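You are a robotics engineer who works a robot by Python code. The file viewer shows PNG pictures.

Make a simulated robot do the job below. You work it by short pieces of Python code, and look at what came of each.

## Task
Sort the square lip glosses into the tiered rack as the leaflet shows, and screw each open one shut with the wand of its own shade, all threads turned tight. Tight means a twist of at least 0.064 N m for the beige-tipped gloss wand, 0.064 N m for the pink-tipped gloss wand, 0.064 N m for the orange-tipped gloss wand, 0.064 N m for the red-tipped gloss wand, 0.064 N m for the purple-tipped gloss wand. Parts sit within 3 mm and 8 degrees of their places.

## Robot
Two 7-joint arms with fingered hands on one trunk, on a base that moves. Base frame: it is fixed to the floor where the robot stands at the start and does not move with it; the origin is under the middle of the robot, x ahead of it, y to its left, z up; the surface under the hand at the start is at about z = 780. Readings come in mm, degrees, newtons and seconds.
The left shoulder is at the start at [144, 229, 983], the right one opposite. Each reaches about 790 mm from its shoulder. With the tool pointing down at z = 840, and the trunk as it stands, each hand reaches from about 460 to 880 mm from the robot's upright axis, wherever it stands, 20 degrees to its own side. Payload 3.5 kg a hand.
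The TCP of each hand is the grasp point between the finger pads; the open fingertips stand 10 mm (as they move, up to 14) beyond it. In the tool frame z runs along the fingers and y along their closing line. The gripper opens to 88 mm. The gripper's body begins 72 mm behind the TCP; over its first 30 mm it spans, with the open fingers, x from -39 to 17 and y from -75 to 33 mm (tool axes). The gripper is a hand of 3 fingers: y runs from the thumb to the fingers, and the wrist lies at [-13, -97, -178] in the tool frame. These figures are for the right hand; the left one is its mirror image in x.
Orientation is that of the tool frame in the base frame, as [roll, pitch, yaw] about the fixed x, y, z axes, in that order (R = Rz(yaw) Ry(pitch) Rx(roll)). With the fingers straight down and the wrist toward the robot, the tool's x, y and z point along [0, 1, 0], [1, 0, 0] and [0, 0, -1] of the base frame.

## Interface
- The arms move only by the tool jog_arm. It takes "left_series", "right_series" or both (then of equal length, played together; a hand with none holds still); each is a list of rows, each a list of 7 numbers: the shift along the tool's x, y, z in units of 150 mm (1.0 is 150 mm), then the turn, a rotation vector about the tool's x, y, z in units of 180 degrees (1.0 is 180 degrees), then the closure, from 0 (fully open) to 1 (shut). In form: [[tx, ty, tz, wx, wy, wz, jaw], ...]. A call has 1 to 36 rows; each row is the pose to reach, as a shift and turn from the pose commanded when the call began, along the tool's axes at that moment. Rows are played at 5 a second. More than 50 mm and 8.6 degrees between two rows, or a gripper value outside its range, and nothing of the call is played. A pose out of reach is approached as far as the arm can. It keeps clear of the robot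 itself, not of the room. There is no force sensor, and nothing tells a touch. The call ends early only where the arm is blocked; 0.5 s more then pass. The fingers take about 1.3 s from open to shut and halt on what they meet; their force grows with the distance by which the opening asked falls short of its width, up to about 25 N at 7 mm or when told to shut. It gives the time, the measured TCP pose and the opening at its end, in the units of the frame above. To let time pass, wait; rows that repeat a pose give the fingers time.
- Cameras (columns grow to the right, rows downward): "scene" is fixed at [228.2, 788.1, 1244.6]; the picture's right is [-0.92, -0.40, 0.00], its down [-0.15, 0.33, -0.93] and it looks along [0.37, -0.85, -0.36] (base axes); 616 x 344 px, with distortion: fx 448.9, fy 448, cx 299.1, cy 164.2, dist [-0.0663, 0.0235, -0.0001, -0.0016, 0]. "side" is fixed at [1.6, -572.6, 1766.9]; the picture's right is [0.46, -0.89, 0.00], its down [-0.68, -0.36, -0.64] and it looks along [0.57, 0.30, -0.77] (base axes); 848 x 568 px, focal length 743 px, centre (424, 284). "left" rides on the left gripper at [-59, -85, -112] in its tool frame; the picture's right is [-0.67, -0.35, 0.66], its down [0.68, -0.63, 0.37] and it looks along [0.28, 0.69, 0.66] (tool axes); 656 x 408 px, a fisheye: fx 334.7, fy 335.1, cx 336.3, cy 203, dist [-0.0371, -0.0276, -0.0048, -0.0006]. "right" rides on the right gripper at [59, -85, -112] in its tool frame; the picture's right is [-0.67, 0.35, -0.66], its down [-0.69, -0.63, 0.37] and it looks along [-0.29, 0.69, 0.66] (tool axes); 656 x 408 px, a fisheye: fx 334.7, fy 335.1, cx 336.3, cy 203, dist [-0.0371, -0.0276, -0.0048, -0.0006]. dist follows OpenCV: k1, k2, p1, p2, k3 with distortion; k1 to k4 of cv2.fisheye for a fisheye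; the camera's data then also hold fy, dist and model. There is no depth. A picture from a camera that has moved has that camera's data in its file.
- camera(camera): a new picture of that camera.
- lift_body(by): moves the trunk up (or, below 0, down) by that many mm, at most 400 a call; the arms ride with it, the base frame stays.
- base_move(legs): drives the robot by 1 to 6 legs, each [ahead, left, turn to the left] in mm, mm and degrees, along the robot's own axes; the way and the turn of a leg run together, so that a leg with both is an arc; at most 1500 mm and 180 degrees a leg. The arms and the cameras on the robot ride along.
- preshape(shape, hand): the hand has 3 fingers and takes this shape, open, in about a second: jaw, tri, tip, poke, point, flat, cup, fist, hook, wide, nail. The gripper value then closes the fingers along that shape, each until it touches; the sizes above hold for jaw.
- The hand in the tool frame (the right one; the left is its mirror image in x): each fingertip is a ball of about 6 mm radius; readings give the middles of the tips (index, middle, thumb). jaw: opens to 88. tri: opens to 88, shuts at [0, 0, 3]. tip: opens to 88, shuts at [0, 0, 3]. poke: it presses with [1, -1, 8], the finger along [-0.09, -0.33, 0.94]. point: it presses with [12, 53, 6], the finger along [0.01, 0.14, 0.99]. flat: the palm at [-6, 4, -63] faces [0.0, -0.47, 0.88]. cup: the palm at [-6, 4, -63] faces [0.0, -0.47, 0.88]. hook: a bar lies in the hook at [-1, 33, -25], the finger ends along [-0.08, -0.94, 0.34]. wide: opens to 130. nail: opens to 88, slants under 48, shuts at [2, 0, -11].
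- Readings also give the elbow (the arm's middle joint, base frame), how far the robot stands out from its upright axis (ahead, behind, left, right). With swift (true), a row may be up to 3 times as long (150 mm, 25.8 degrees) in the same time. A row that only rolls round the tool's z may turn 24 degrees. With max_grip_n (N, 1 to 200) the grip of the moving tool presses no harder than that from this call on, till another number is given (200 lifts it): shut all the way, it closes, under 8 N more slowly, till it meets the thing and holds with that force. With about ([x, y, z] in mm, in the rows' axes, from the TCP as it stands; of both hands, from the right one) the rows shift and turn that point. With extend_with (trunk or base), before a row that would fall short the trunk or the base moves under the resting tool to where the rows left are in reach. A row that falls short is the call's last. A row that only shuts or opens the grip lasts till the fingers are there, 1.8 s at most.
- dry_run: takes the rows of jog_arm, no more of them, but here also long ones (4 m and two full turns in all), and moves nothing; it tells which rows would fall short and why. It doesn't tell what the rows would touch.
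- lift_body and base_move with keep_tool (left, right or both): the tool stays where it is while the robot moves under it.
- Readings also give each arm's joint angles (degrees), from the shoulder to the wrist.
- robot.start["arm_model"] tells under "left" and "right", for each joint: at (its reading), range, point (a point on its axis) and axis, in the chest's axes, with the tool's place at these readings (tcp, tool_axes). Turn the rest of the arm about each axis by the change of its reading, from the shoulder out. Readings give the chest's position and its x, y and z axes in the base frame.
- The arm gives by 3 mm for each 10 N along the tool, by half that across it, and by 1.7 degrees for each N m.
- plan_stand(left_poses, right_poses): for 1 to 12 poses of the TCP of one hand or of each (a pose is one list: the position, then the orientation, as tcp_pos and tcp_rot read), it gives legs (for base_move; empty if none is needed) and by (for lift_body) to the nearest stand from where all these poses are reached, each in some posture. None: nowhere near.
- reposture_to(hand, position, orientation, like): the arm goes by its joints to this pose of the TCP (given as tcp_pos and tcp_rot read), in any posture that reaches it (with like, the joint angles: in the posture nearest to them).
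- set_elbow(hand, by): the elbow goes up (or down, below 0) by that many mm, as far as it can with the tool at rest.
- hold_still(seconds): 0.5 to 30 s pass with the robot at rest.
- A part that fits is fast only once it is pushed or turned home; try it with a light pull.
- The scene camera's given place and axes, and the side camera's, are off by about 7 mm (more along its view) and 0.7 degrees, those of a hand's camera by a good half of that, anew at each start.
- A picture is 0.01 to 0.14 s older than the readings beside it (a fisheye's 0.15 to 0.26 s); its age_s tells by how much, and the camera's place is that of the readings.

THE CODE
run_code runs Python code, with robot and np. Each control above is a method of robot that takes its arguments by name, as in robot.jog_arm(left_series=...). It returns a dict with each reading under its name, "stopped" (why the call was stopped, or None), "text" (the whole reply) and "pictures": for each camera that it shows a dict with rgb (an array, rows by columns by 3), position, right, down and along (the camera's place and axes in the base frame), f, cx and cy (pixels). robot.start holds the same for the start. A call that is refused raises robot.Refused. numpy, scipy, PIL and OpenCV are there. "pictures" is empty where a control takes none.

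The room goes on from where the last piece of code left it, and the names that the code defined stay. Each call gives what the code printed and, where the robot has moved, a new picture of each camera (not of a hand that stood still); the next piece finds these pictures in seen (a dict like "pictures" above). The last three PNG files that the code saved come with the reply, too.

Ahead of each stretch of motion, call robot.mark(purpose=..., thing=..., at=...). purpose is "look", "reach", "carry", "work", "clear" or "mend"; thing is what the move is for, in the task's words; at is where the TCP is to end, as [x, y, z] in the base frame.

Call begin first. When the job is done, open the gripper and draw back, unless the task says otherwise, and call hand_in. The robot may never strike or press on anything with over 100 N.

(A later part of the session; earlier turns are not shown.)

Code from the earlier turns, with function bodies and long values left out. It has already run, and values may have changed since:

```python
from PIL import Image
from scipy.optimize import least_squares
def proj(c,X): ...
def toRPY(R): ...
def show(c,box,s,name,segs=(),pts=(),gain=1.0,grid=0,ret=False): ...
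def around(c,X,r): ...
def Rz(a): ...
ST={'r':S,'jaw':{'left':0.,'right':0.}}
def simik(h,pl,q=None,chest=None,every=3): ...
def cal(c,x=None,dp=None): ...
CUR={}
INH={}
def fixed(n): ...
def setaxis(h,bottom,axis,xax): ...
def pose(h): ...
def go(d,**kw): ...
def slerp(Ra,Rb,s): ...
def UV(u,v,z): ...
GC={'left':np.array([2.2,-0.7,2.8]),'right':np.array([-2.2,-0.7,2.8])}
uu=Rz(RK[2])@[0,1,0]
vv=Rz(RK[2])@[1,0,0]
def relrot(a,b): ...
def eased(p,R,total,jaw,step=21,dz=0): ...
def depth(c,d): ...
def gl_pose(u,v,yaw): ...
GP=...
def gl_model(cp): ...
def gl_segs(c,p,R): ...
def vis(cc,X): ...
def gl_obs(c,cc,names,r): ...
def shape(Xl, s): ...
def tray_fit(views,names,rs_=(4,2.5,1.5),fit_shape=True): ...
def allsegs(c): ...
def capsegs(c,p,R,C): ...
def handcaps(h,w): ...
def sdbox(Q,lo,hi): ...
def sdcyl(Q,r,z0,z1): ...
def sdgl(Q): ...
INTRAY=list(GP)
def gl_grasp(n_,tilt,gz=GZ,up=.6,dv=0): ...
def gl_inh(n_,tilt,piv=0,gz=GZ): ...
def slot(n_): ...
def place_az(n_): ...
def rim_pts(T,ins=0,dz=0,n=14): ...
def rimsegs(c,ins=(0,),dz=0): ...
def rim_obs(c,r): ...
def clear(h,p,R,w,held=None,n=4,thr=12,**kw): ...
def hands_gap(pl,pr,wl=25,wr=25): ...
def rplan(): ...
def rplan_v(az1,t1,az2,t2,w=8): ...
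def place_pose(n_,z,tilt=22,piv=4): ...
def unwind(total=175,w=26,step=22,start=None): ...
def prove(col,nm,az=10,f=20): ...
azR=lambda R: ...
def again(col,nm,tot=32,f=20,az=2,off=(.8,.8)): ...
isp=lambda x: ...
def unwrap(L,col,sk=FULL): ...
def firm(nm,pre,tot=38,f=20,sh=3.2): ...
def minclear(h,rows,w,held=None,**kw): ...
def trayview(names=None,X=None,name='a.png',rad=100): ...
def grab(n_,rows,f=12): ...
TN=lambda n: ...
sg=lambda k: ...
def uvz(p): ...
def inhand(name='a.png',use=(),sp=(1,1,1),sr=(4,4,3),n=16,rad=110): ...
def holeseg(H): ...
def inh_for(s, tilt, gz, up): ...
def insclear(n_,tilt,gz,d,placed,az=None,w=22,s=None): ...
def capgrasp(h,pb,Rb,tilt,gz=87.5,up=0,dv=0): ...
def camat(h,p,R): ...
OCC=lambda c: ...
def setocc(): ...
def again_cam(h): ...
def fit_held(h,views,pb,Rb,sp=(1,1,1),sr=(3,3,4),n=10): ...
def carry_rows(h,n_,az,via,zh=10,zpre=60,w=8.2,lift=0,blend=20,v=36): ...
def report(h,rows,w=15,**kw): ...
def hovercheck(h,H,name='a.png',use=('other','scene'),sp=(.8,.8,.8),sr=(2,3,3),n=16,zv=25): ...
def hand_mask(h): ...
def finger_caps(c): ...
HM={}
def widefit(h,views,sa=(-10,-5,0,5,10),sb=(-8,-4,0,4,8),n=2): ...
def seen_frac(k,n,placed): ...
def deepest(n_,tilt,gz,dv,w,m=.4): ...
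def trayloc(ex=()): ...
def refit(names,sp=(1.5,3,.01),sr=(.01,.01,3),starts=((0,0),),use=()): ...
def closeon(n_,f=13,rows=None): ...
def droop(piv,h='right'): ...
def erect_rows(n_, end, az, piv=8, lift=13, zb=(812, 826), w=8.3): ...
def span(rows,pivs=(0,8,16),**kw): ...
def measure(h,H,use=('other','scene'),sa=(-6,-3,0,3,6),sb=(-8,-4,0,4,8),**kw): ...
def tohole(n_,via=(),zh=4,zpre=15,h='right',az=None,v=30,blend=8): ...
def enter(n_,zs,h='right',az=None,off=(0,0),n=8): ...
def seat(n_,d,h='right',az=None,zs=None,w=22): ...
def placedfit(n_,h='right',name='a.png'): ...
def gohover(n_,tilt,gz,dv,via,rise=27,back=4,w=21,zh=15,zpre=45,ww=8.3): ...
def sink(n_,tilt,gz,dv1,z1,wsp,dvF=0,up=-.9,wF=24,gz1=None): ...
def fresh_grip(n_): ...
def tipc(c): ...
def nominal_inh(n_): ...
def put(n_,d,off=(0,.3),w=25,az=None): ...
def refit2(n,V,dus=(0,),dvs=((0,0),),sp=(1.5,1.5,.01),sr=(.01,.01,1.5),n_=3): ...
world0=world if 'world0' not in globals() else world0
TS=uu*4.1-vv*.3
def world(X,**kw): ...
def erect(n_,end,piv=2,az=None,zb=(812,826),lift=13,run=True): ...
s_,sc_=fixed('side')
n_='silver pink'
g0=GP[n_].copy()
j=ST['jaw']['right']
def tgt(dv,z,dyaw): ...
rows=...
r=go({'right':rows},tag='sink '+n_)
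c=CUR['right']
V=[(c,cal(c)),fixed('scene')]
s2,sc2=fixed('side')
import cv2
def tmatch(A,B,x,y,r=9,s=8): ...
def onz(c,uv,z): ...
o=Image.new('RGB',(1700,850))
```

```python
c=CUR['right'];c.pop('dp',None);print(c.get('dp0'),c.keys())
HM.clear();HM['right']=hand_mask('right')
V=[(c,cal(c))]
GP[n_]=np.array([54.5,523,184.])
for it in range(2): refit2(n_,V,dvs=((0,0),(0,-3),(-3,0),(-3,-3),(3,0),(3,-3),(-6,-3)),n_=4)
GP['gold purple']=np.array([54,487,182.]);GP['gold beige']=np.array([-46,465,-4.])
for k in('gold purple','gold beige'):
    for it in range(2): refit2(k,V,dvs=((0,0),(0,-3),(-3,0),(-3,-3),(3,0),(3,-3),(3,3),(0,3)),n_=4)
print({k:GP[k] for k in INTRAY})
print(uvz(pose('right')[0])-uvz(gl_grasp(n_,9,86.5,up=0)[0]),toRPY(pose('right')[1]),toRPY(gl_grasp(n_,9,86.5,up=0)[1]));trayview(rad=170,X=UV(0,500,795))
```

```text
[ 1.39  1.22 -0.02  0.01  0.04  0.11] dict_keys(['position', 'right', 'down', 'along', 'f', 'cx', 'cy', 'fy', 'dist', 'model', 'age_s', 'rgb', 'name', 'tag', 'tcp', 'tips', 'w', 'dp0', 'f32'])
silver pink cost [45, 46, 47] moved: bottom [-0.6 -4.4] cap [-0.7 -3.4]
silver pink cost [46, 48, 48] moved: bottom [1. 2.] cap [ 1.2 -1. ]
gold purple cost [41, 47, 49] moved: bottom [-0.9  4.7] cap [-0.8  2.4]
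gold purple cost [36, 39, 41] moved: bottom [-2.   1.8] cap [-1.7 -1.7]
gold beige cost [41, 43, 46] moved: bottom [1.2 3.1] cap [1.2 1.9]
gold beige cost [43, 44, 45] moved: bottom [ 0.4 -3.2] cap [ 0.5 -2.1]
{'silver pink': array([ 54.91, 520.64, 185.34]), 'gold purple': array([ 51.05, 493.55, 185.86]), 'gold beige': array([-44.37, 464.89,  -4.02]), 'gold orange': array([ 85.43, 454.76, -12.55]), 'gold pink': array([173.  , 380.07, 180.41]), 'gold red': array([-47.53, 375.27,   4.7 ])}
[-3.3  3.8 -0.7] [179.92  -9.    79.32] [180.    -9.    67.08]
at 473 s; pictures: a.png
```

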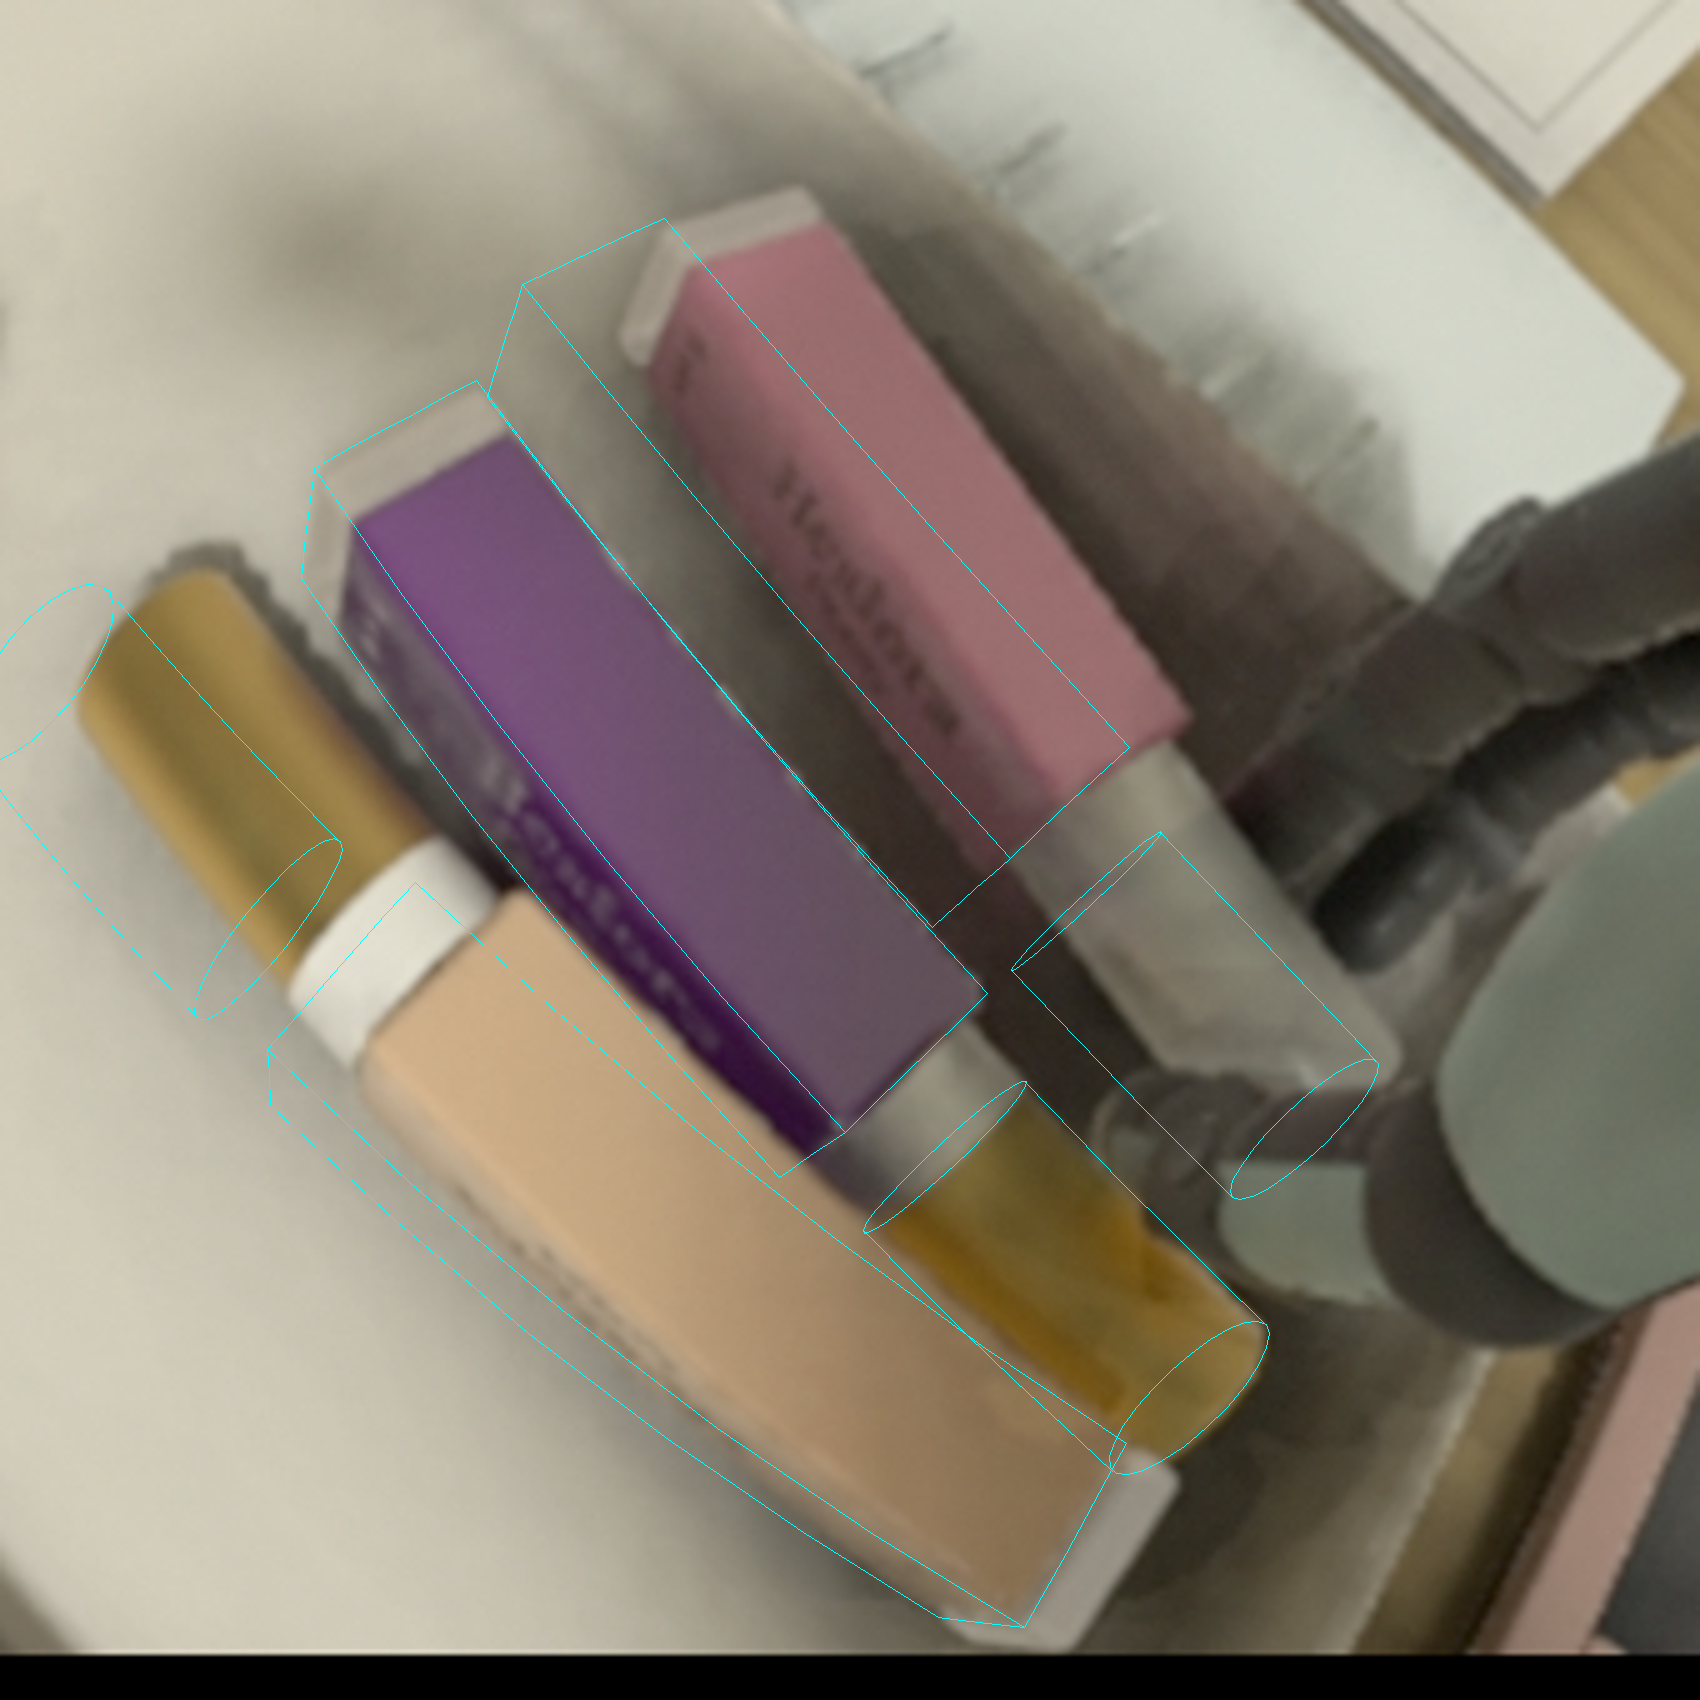

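```python
cc=cal(c);bx=around(cc,UV(0,500,795),170)
def pick(pt,z=801.8,bx=None,s=5,cam=None):
    uv=(np.array(pt)+.5)/s-.5+np.array(bx[:2]);o=least_squares(lambda x:proj(cam,np.r_[x,z])[0]-uv,pose('right')[0][:2]);return uvz(np.r_[o.x,z])[:2]
A=[pick(p,bx=bx,cam=cc) for p in((805,185),(672,228),(1190,715),(1063,812))];print(A)
b=(A[0]+A[1])/2;e=(A[2]+A[3])/2;print(b,e,np.linalg.norm(e-b),np.degrees(np.arctan2(*(e-b)[::-1]))%360)
GP[n_]=np.array([*b,np.degrees(np.arctan2(*(e-b)[::-1]))%360])
B=[pick(p,bx=bx,cam=cc) for p in((1178,1487),(1070,1648),(515,890),(368,1045))];print(B)
b=(B[0]+B[1])/2;e=(B[2]+B[3])/2;print(b,e,np.linalg.norm(e-b),np.degrees(np.arctan2(*(e-b)[::-1])))
GP['gold beige']=np.array([*b,np.degrees(np.arctan2(*(e-b)[::-1]))])
for k in(n_,'gold beige','gold purple'): refit2(k,V,n_=5)
print({k:GP[k] for k in INTRAY})
print(uvz(pose('right')[0])-uvz(gl_grasp(n_,9,86.5,up=0)[0]),toRPY(pose('right')[1]),toRPY(gl_grasp(n_,9,86.5,up=0)[1]));trayview(rad=170,X=UV(0,500,795))
```

```text
[array([ 49.6, 545.1]), array([ 52.8, 528.9]), array([-13.2, 530.6]), array([-10.2, 513.1])]
[ 51.2 537. ] [-11.7  521.85] 64.69878283244593 193.54223399340842
[array([-49.2, 473. ]), array([-48.7, 457. ]), array([ 16. , 474.1]), array([ 15.5, 457.6])]
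[-48.95 465.  ] [ 15.75 465.85] 64.7055832212337 0.7526833229650504
silver pink cost [29] moved: bottom [0.7 0. ] cap [0.6 0.7]
gold beige cost [27] moved: bottom [-0.4  0. ] cap [-0.4  0.6]
gold purple cost [33] moved: bottom [ 0.1 -0.1] cap [-0.   0.6]
{'silver pink': array([ 51.91, 537.04, 193.12]), 'gold purple': array([ 51.11, 493.45, 185.43]), 'gold beige': array([-49.34, 465.  ,   1.15]), 'gold orange': array([ 85.43, 454.76, -12.55]), 'gold pink': array([173.  , 380.07, 180.41]), 'gold red': array([-47.53, 375.27,   4.7 ])}
[-2.1 -1.3 -0.7] [179.92  -9.    79.32] [180.   -9.   59.3]
at 473 s; pictures: a.png
```

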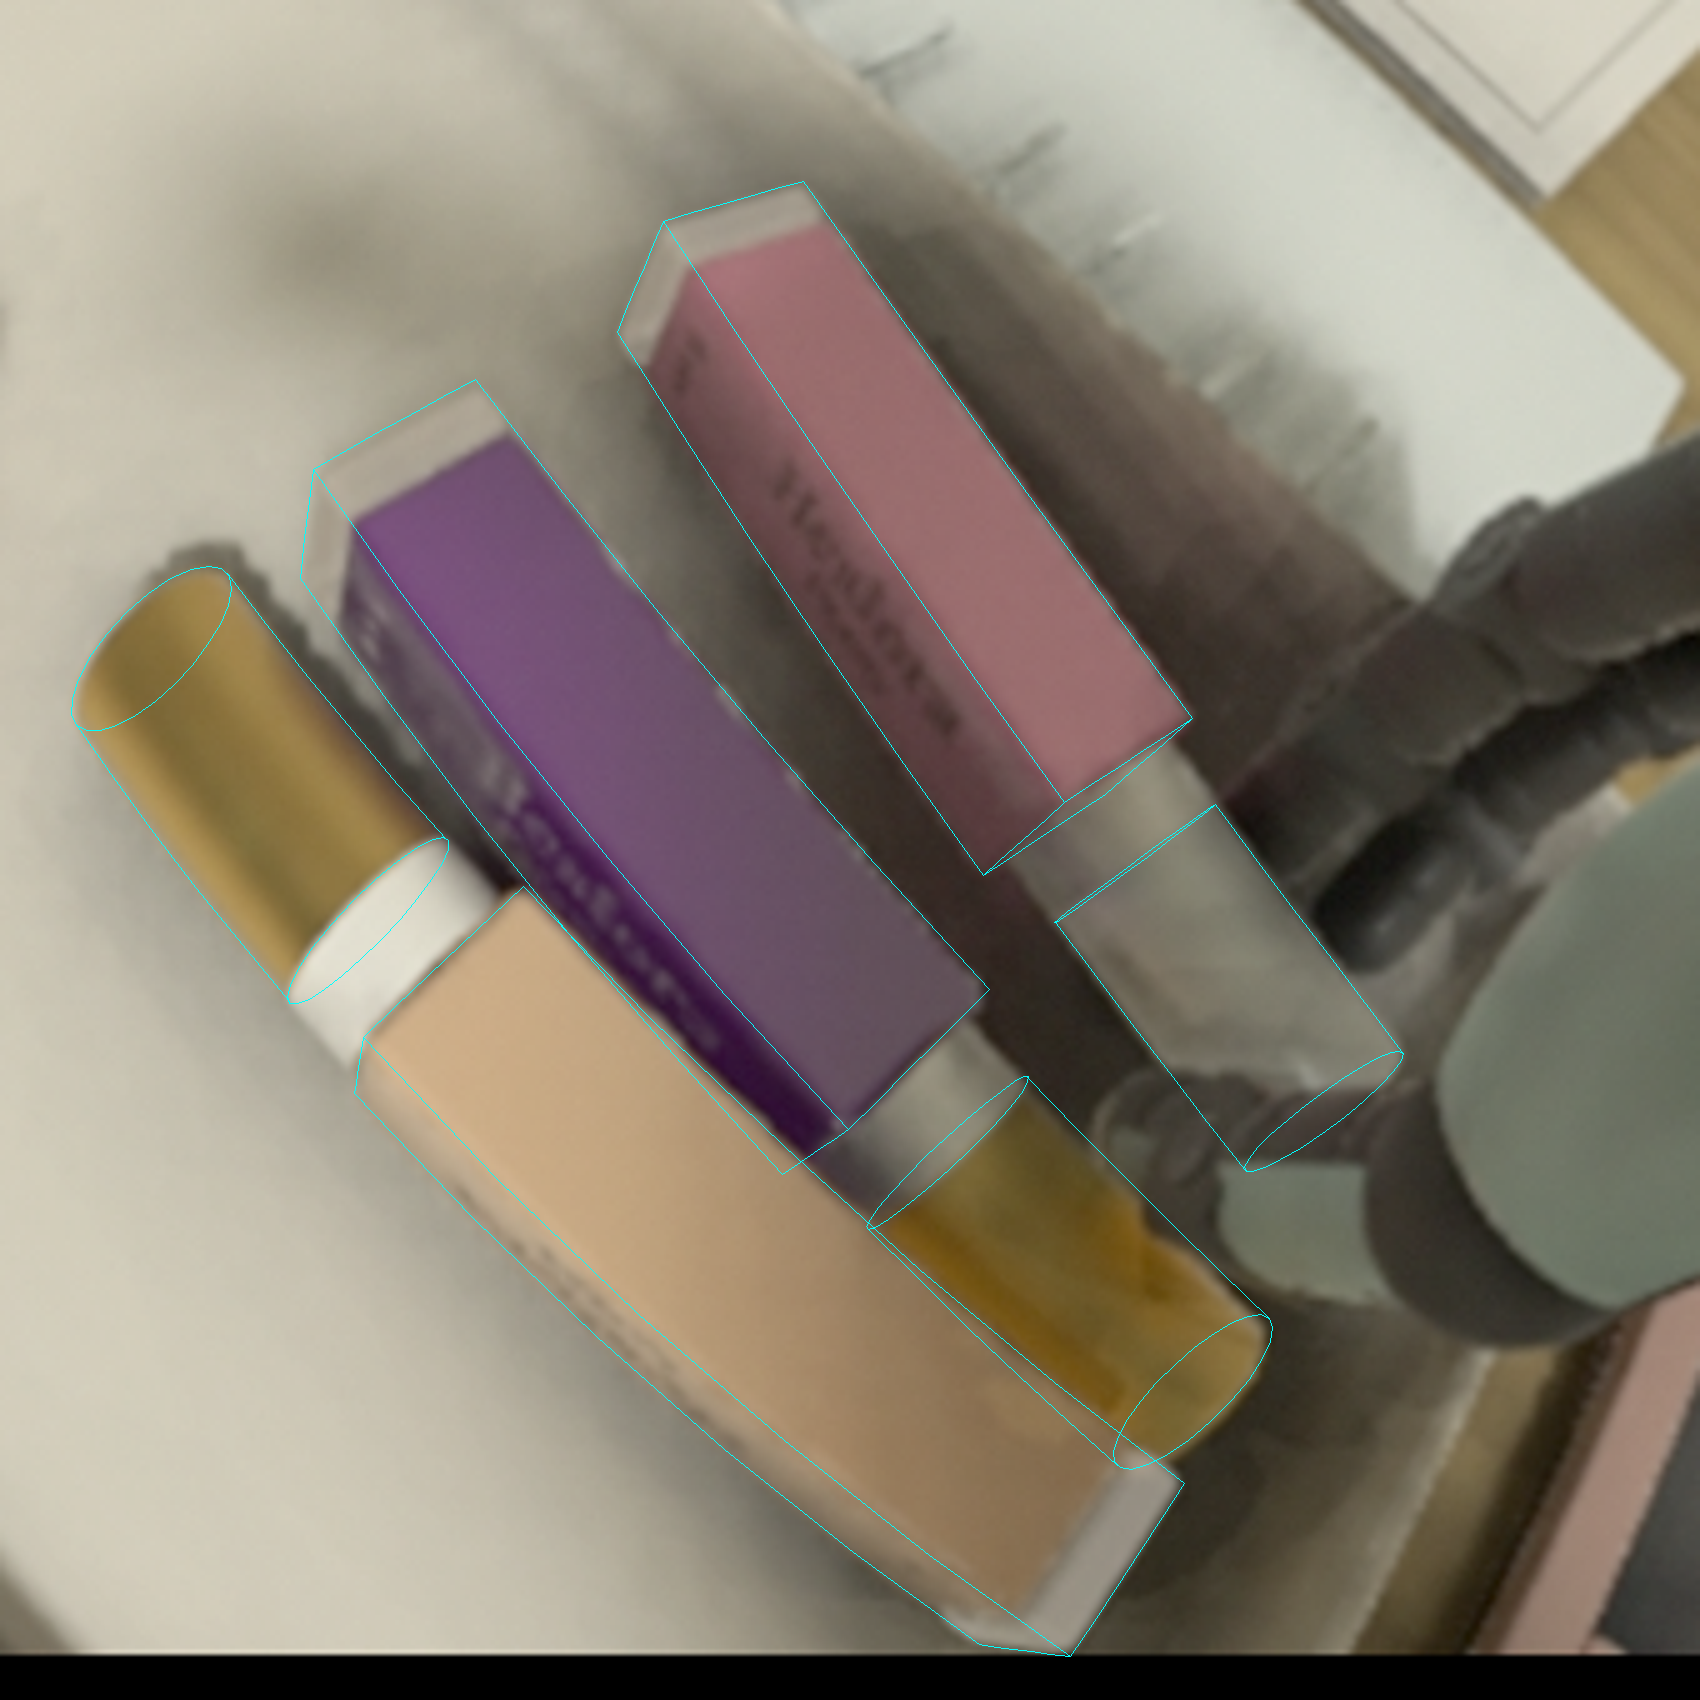

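```python
TM={'t':np.array([-1.1,4.2]),'th':-0.019,'c':np.array([63.,452.])}   # tray motion in (u,v) since TS
def tray_fwd(x): 
    x=np.atleast_2d(x)-TM['c'];th=TM['th'];return (np.c_[x[:,0]-th*x[:,1],x[:,1]+th*x[:,0]]+TM['c']+TM['t'])
def world(X,**kw):
    D=world0(X,**kw);y=np.c_[X@uu,X@vv];d=tray_fwd(y)-y
    D['wall']=world0(X-TS-d[:,:1]*uu-d[:,1:]*vv,**kw)['wall'];return D
for k in('gold orange','gold pink','gold red'):
    GP[k]=np.r_[tray_fwd(GP[k][:2])[0],GP[k][2]+np.degrees(TM['th'])]
p0,R0=pose('right');tg,Rk=gl_grasp(n_,9,86.5,up=-.9,dv=0);j=ST['jaw']['right']
rows=[(p0+(tg-p0)*s+[0,0,z],slerp(R0,Rk,s),j) for s,z in((.2,1),(.55,1.3),(.9,1),(1,0))]
for p,R,_ in rows: print(uvz(p),clear('right',p,R,21.4,n=4,thr=4))
simik('right',rows,every=3)
r=go({'right':rows},tag='align '+n_);print(r['right_fingertips'])
HM.clear();HM['right']=hand_mask('right');c=CUR['right'];V=[(c,cal(c))]
for k in(n_,'gold purple','gold beige'): refit2(k,V,dvs=((0,0),(0,-2),(0,2),(2,2),(-2,-2),(-3,0),(3,0)),n_=4)
print(uvz(pose('right')[0])-uvz(gl_grasp(n_,9,86.5,up=0)[0]),toRPY(pose('right')[1]),toRPY(gl_grasp(n_,9,86.5,up=0)[1]));trayview(rad=170,X=UV(0,500,795))
```

```text
[-32.5 517.5 796.6] [(-1.0, 'thumb', 'gold purple'), (-0.3, 'index tip', 'silver pink')]
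[-31.8 517.9 796.9] [(-0.8, 'thumb', 'gold purple'), (0.9, 'thumb tip', 'silver pink')]
[-31.  518.4 796.5] [(-0.8, 'thumb', 'gold purple'), (0.8, 'thumb tip', 'silver pink')]
[-30.8 518.5 795.5] [(-1.4, 'thumb', 'gold purple'), (0.7, 'thumb tip', 'silver pink')]
0 [ 484. -187.  797.] [ 14.  47. -19. 103.  46. -71.  69.] 0.0 41 [ 114. -312.  977.]
3 [ 485. -186.  795.] [ 14.  39. -16. 105.  37. -85.  86.] 0.0 39 [ 115. -278.  948.]
right [ 485.3  -185.87  795.56] [-179.97   -9.01   59.21] read-cmd [0.89 0.33 0.17] w 21.2 rows 4 
   q [13.9, 39.7, -16.6, 105.9, 38.0, -86.0, 88.3] elb [114.2, -281.8, 951.0] t 474.6
[[5.4, 17.2, 3.0], [-9.2, 16.3, 3.3], [-0.4, -17.1, 2.1]]
silver pink cost [33, 33, 33] moved: bottom [ 0.9 -1.4] cap [ 0.7 -0.5]
gold purple cost [30, 33, 34] moved: bottom [ 0.9 -1.1] cap [ 0.9 -1.3]
gold beige cost [31, 31, 36] moved: bottom [ 0.7 -1. ] cap [ 0.7 -0.8]
[-0.5  0.9 -0.8] [-179.97   -9.01   59.21] [180.    -9.    59.89]
at 475 s; pictures: scene, right, side, a.png
```

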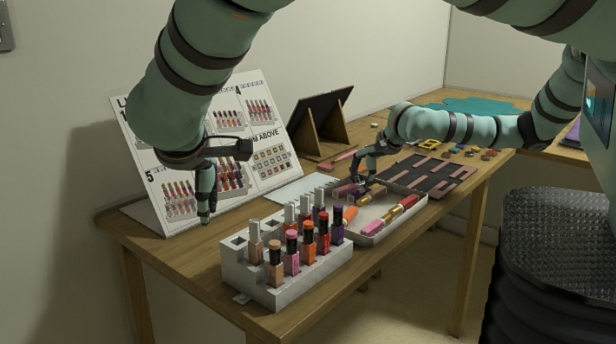

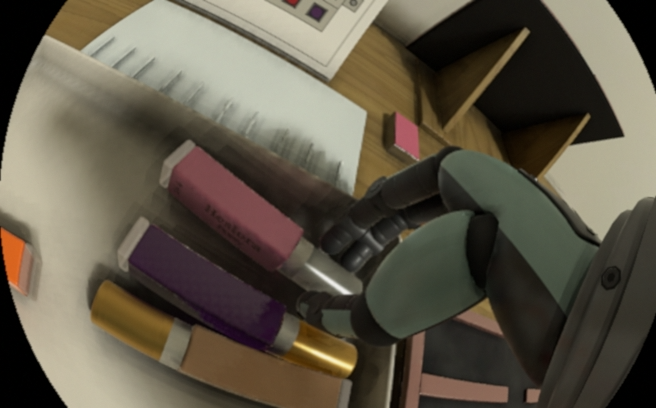

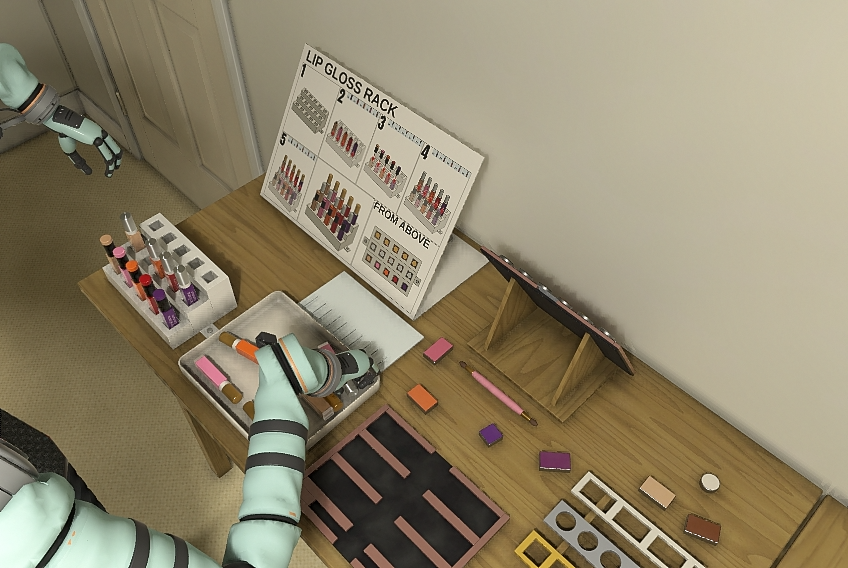

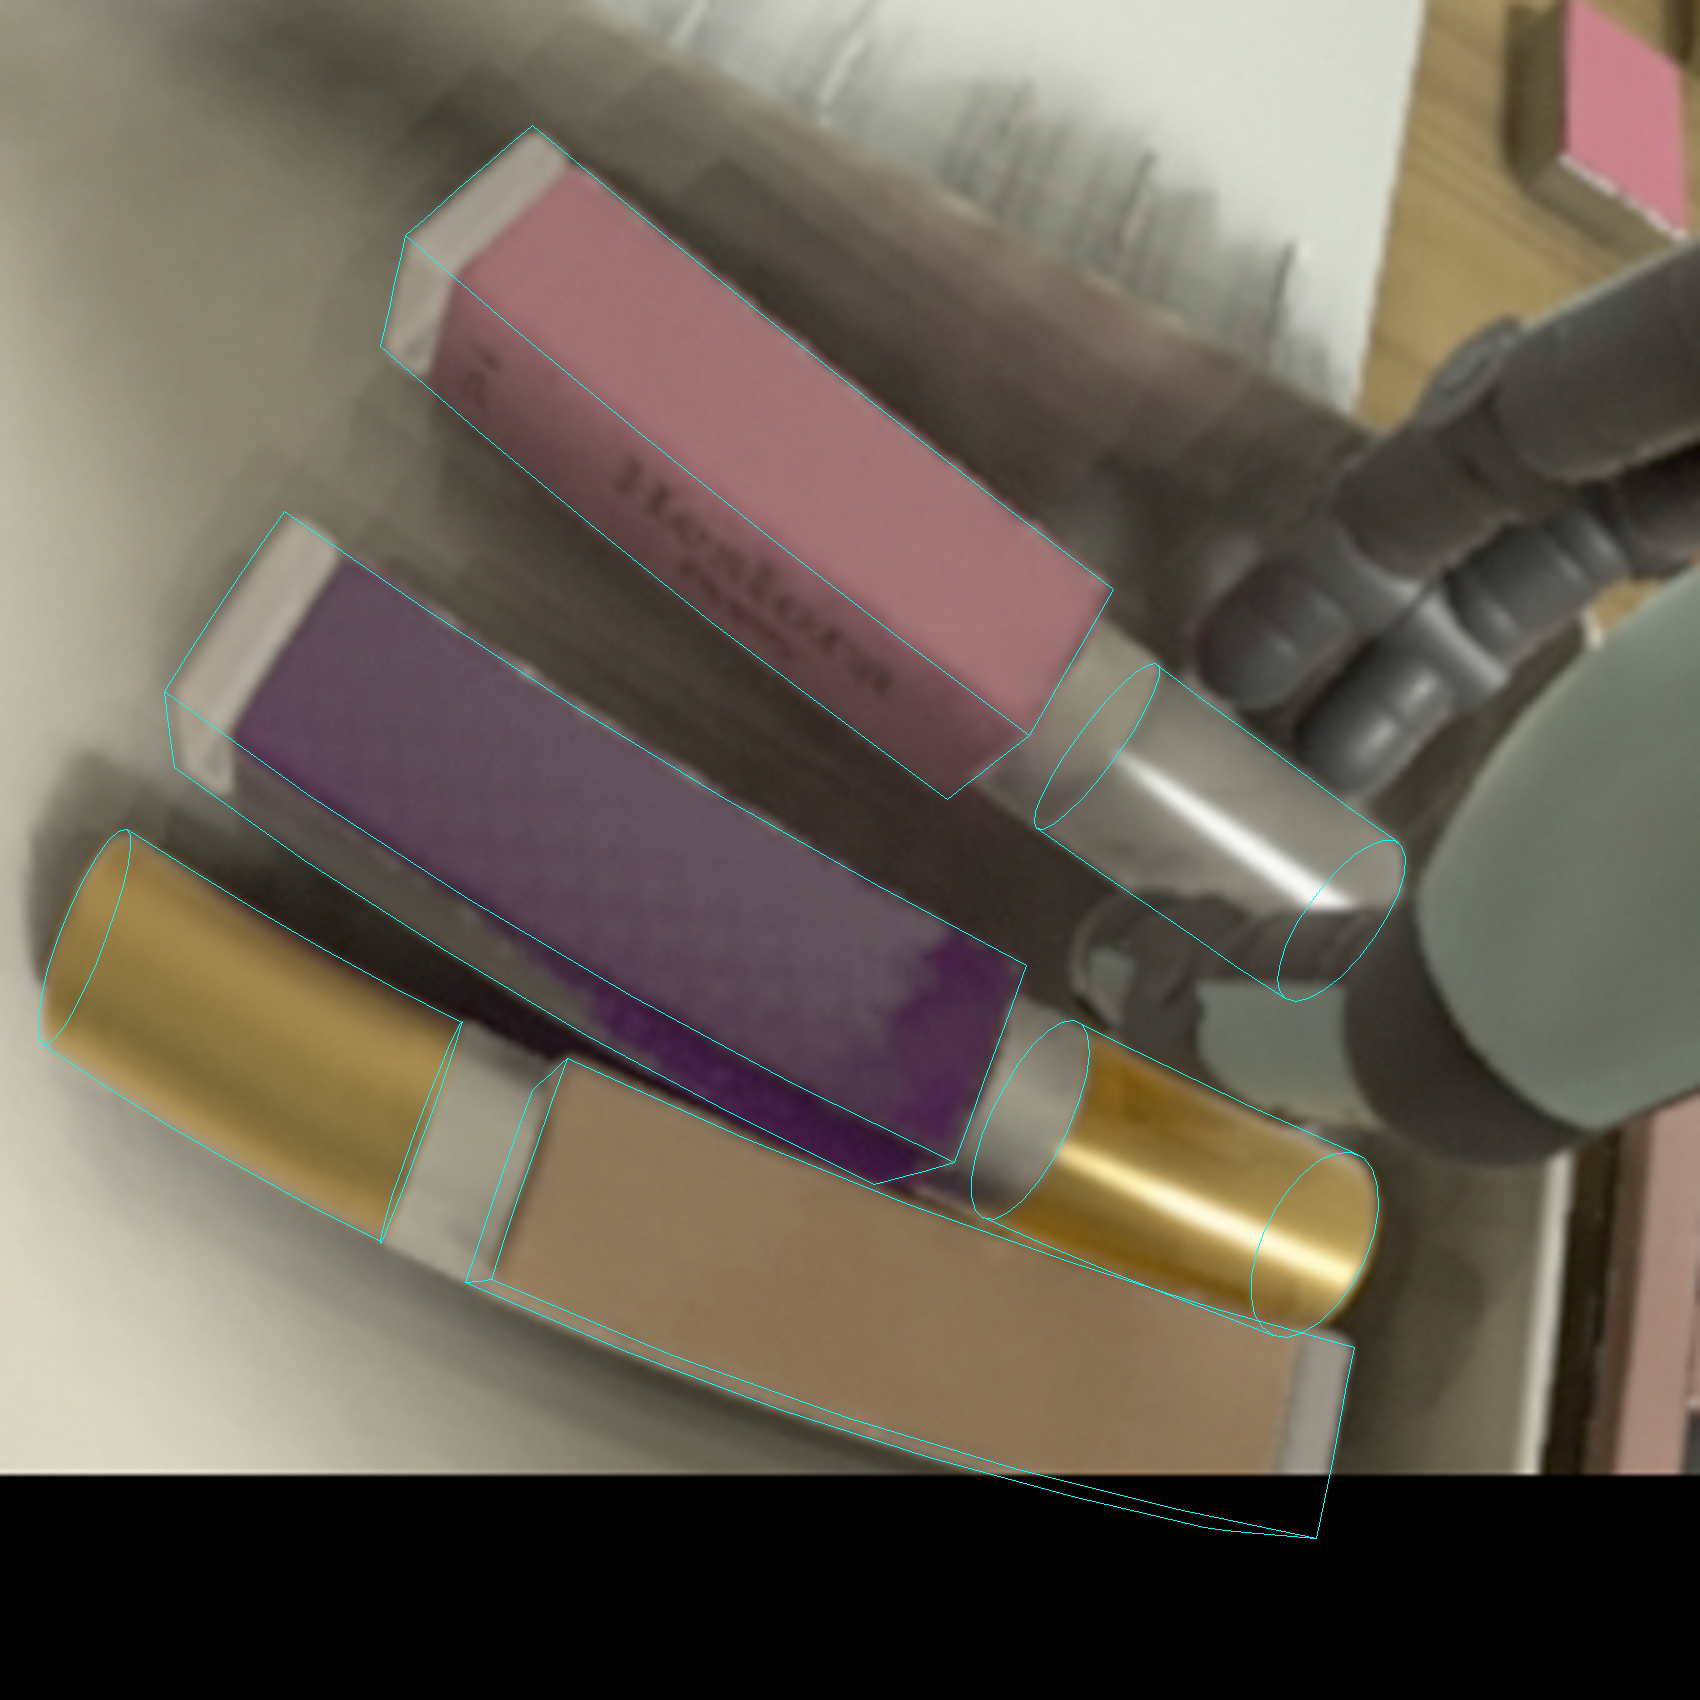

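```python
closeon(n_);print(INH['right'])
```

```text
right [ 485.44 -185.69  795.51] [-179.96   -9.     59.21] read-cmd [ 0.42  0.52 -0.14] w 13.4 rows 1 
   q [13.8, 39.7, -16.7, 105.9, 37.9, -86.0, 88.2] elb [114.2, -281.8, 951.0] t 475.5
[[4.9, 11.1, 2.3], [-9.3, 12.2, 2.8], [-0.2, -14.5, 1.9]]
locate_by n 121 in 90 shift [-0.64  0.17  0.12  0.07  0.02  0.17]
fit n 46/62 in 43 x [-0.04  0.96 -0.27  0.32  0.13 -2.37] sd [0.27 0.26 0.14 0.34 0.42 0.68] costs [np.float64(25.3), np.float64(25.4), np.float64(25.4), np.float64(25.4)]
in hand [83.44 -3.2  15.74] axis [-98.71   1.44 -15.95] xaxis [ 15.99   3.98 -98.63]
pitch 9.2 tips (along, past the axis, side): [[79.9, -0.7, -13.1], [93.8, 2.0, -14.0], [84.6, -0.3, 12.5]]
(array([83.44, -3.2 , 15.74]), array([[ 0.16, -0.01, -0.99],
       [ 0.04, -1.  ,  0.01],
       [-0.99, -0.04, -0.16]]))
at 476 s; pictures: scene, right, side, a.png
```

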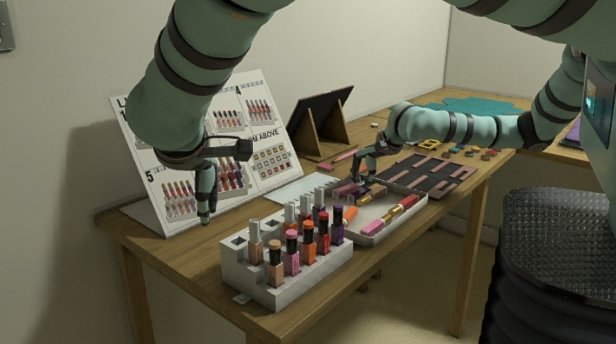

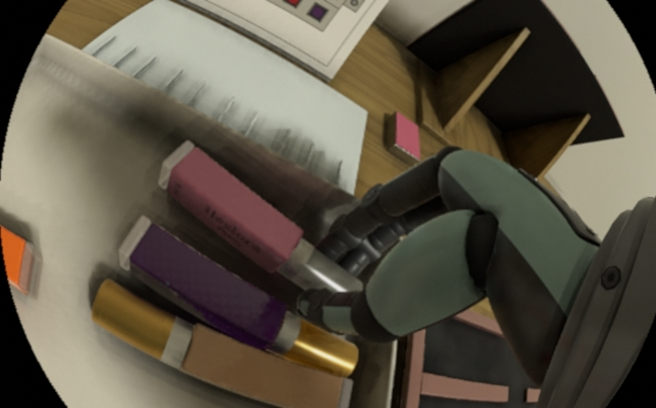

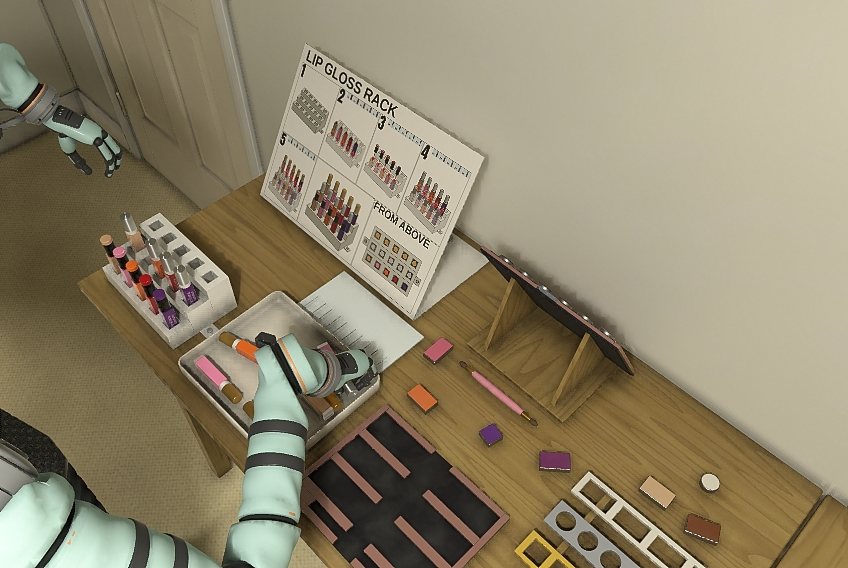

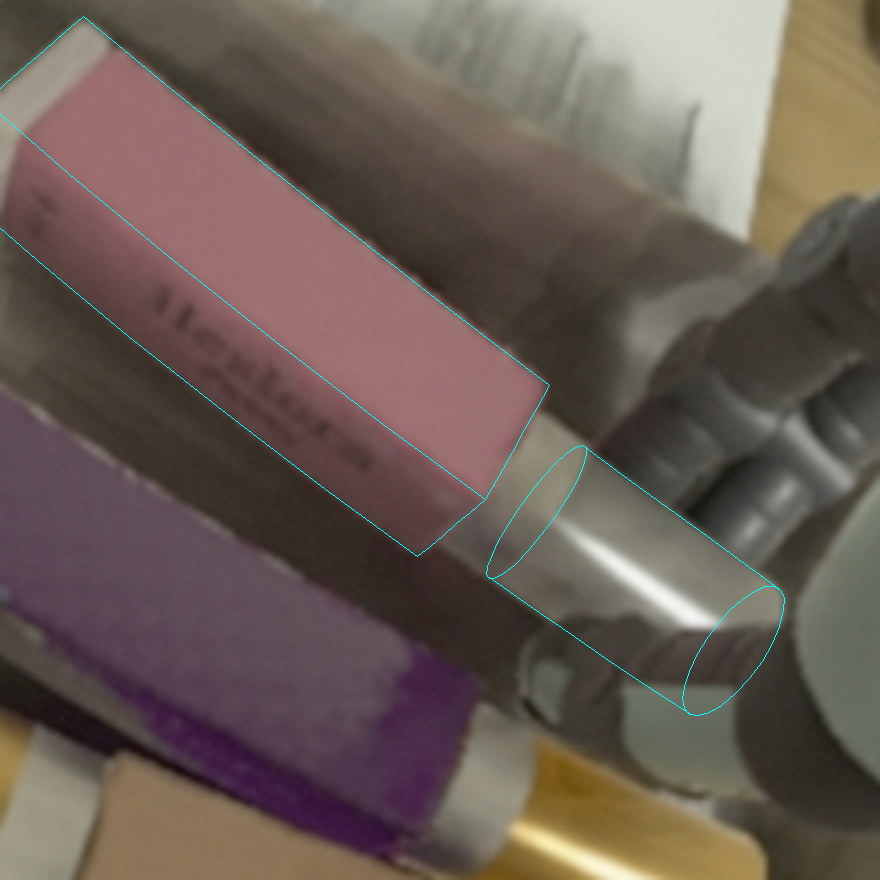

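```python
b,M=INH['right'];setaxis('right',b,M[:,2],[M[0,0],0,M[2,0]])
erect(n_,(192,462,870),zb=(826,838),lift=24)
```

```text
0 ([13.5, 17.4, 20.1, 23.0, 28.4, 33.4, 38.7, 44.3, 52.6, 54.1, 57.0, 60.6, 60.4, 57.3, 44.8, 34.1, 30.7], (13.5, 'gloss', 'wall'))
14 ([11.4, 11.7, 10.6, 10.4, 14.0, 18.3, 22.4, 27.6, 35.9, 44.2, 52.4, 60.6, 62.2, 57.8, 46.8, 35.1, 31.4], (10.4, 'gloss', 'wall'))
0 [ 485. -185.  799.] [ 14.  39. -16. 106.  39. -87.  87.] 0.0 38 [ 117. -282.  948.]
5 [ 503. -180.  850.] [ 17.  43. -21. 113.  29. -85.  74.] 0.0 31 [ 129. -295.  962.]
10 [ 517. -114.  903.] [ 23.  46. -36. 120.   8. -79.  55.] 0.0 24 [ 155. -299.  978.]
15 [507.  -6. 944.] [ 33.  46. -54. 124.  -7. -73.  30.] 0.0 20 [ 199. -283.  991.]
18 [497.  46. 955.] [ 39.  44. -62. 124.  -9. -69.  16.] 0.0 20 [ 222. -271.  998.]
right [498.17  46.67 954.33] [176.17  78.87 158.63] read-cmd [ 1.43  0.68 -0.75] w 12.1 rows 19 
   q [46.7, 47.0, -70.2, 124.5, -8.1, -75.0, 26.1] elb [249.6, -273.8, 1030.6] t 479.8
[[3.9, 11.4, 2.8], [-9.1, 12.7, 4.9], [-1.5, -14.3, 1.7]]
few edges 4
locate n 34 in 28 rms px 0.17 shift from first guess [ 0.11 -0.34  0.07  0.01 -0.09  0.  ]
[(123, 0, 0), (127, 0, -4), (129, -3, -4), (136, -3, 0), (139, -6, 0)]
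in hand [82.16 -0.97 19.05] axis [-97.95   0.57 -20.14] xaxis [ 20.13   6.89 -97.71]
few edges 4
locate n 34 in 28 rms px 0.18 shift from first guess [ 0.08 -0.18  0.11  0.01 -0.07  0.02]
fit n 106/194 in 83 x [-0.67 -0.59  0.02  0.47 -0.49 -0.1 ] sd [0.39 0.32 0.15 0.35 0.42 0.68] costs [np.float64(119.7), np.float64(119.8), np.float64(119.8), np.float64(119.8)]
in hand [82.14 -1.06 18.99] axis [-98.12   1.32 -19.25] xaxis [ 19.29   7.07 -97.87]
pitch 11.1 tips (along, past the axis, side): [[80.0, -0.8, -11.4], [92.4, 3.7, -12.5], [85.2, -0.9, 14.4]]
in rack axes (back,left,up): offset [  34.6  -173.59   33.63] lean [0.01 0.02] turn -4.1
at 480 s; pictures: scene, right, side, a.png
```

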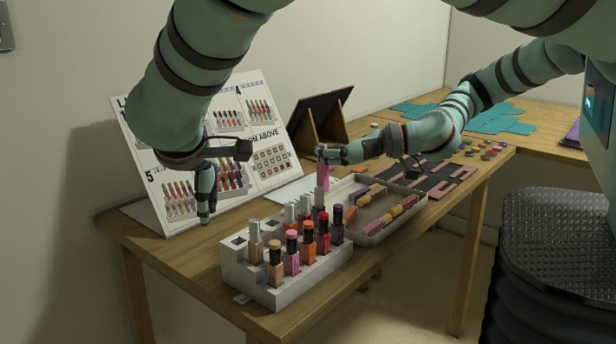

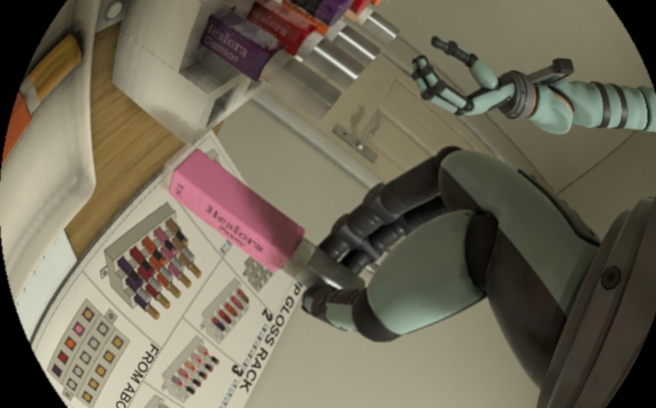

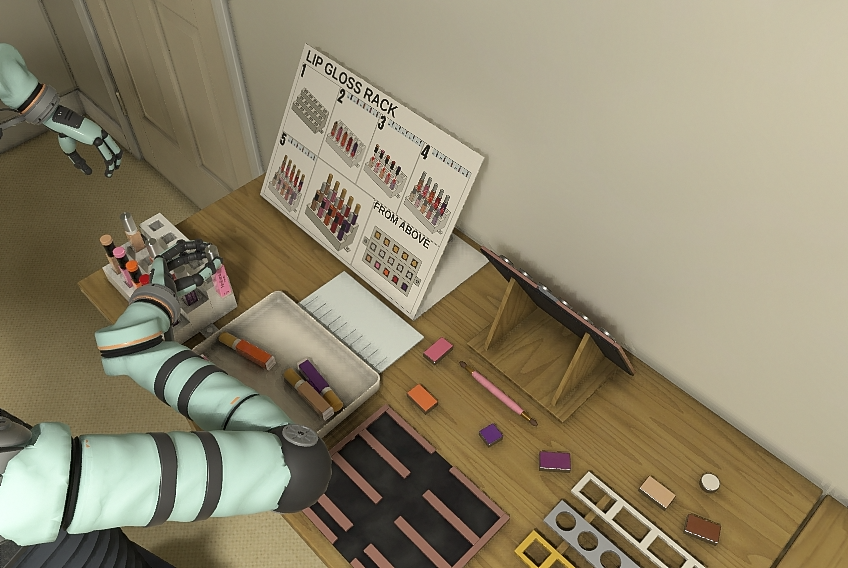

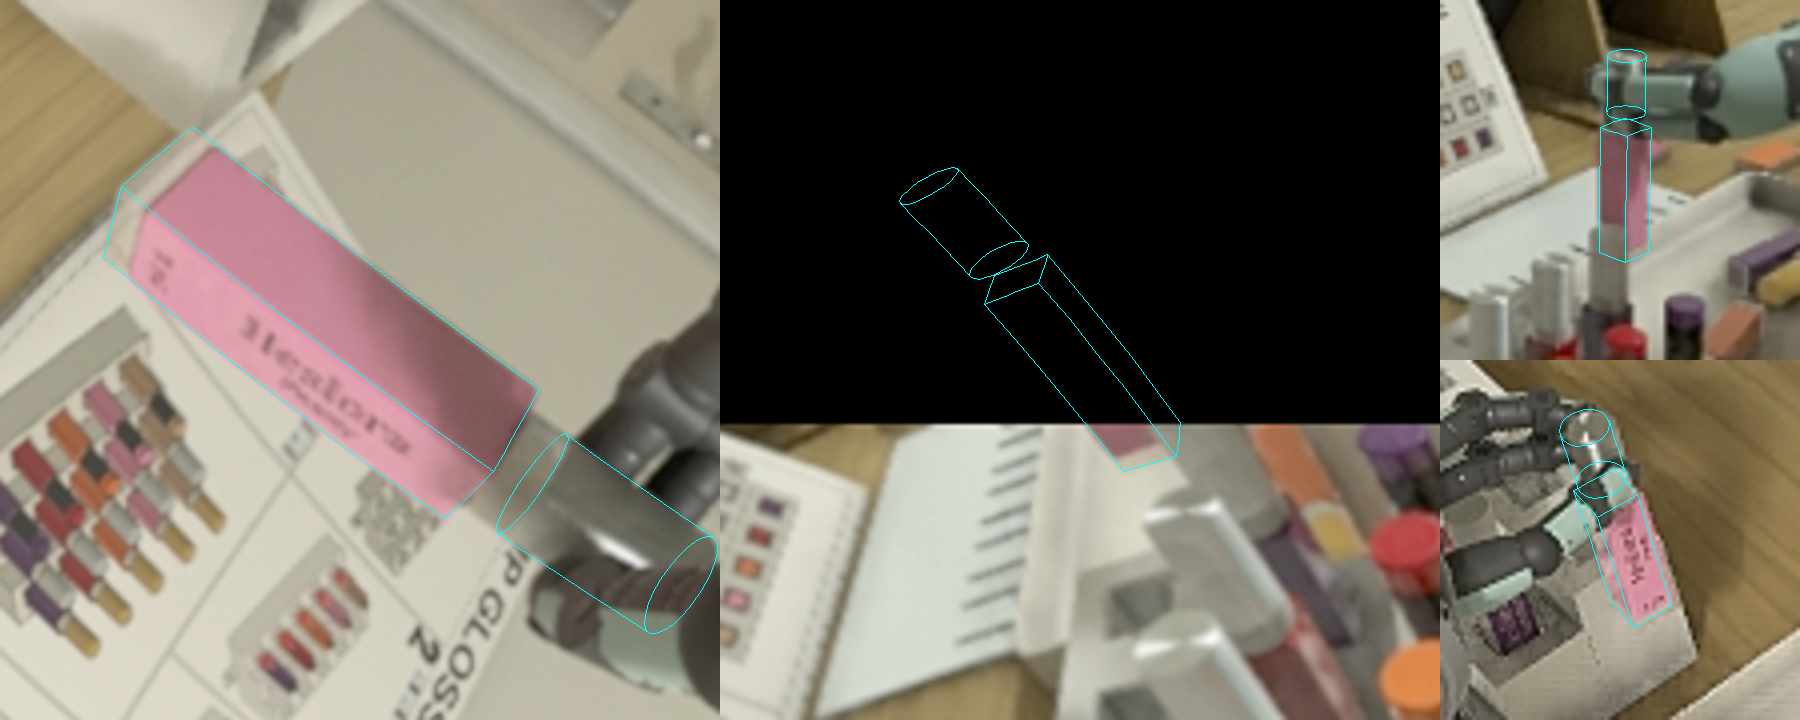

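```python
tohole(n_,via=[(235,464,877),(364,461,877)],zpre=32,blend=12,v=36)
```

```text
([20.5, 15.8, 16.1, 16.1, 14.7, 12.9, 14.0, 9.7], (9.7, 'gloss', 'tier2')) 58
right [516.37 222.63 923.96] [176.76  78.87 163.26] read-cmd [-1.89  0.39 -1.16] w 12.2 rows 10 
   q [55.4, 16.3, -75.0, 96.7, -9.4, -75.5, 25.2] elb [291.1, -114.7, 993.9] t 482.4
[[3.9, 11.4, 2.8], [-9.1, 12.7, 4.9], [-0.3, -12.8, 1.7]]
few edges 2
locate n 17 in 15 rms px 0.23 shift from first guess [-0.06 -0.02 -0.1  -0.02  0.02  0.09]
fit n 120/194 in 88 x [-0.19  0.09  0.14 -0.07 -0.03  3.13] sd [0.2  0.2  0.15 0.27 0.25 1.05] costs [np.float64(114.7), np.float64(115.9), np.float64(116.4), np.float64(118.0)]
in hand [81.97 -1.07 19.1 ] axis [-98.13   1.2  -19.2 ] xaxis [ 19.22   1.62 -98.12]
pitch 11.1 tips (along, past the axis, side): [[79.9, -1.0, -11.5], [92.3, 3.6, -12.7], [83.9, -1.3, 12.7]]
in rack axes (back,left,up): offset [-1.08 -0.33  3.41] lean [0.04 0.07] turn 3.1
[(12, (4.8, 'thumb', 'in12')), (15, (4.8, 'thumb', 'in12')), (18, (4.8, 'thumb', 'in12')), (21, (2.9, 'index', 'in00')), (24, (0.3, 'index', 'in00')), (27, (-2.1, 'index', 'in00'))]
at 482 s; pictures: scene, right, side, a.png
```

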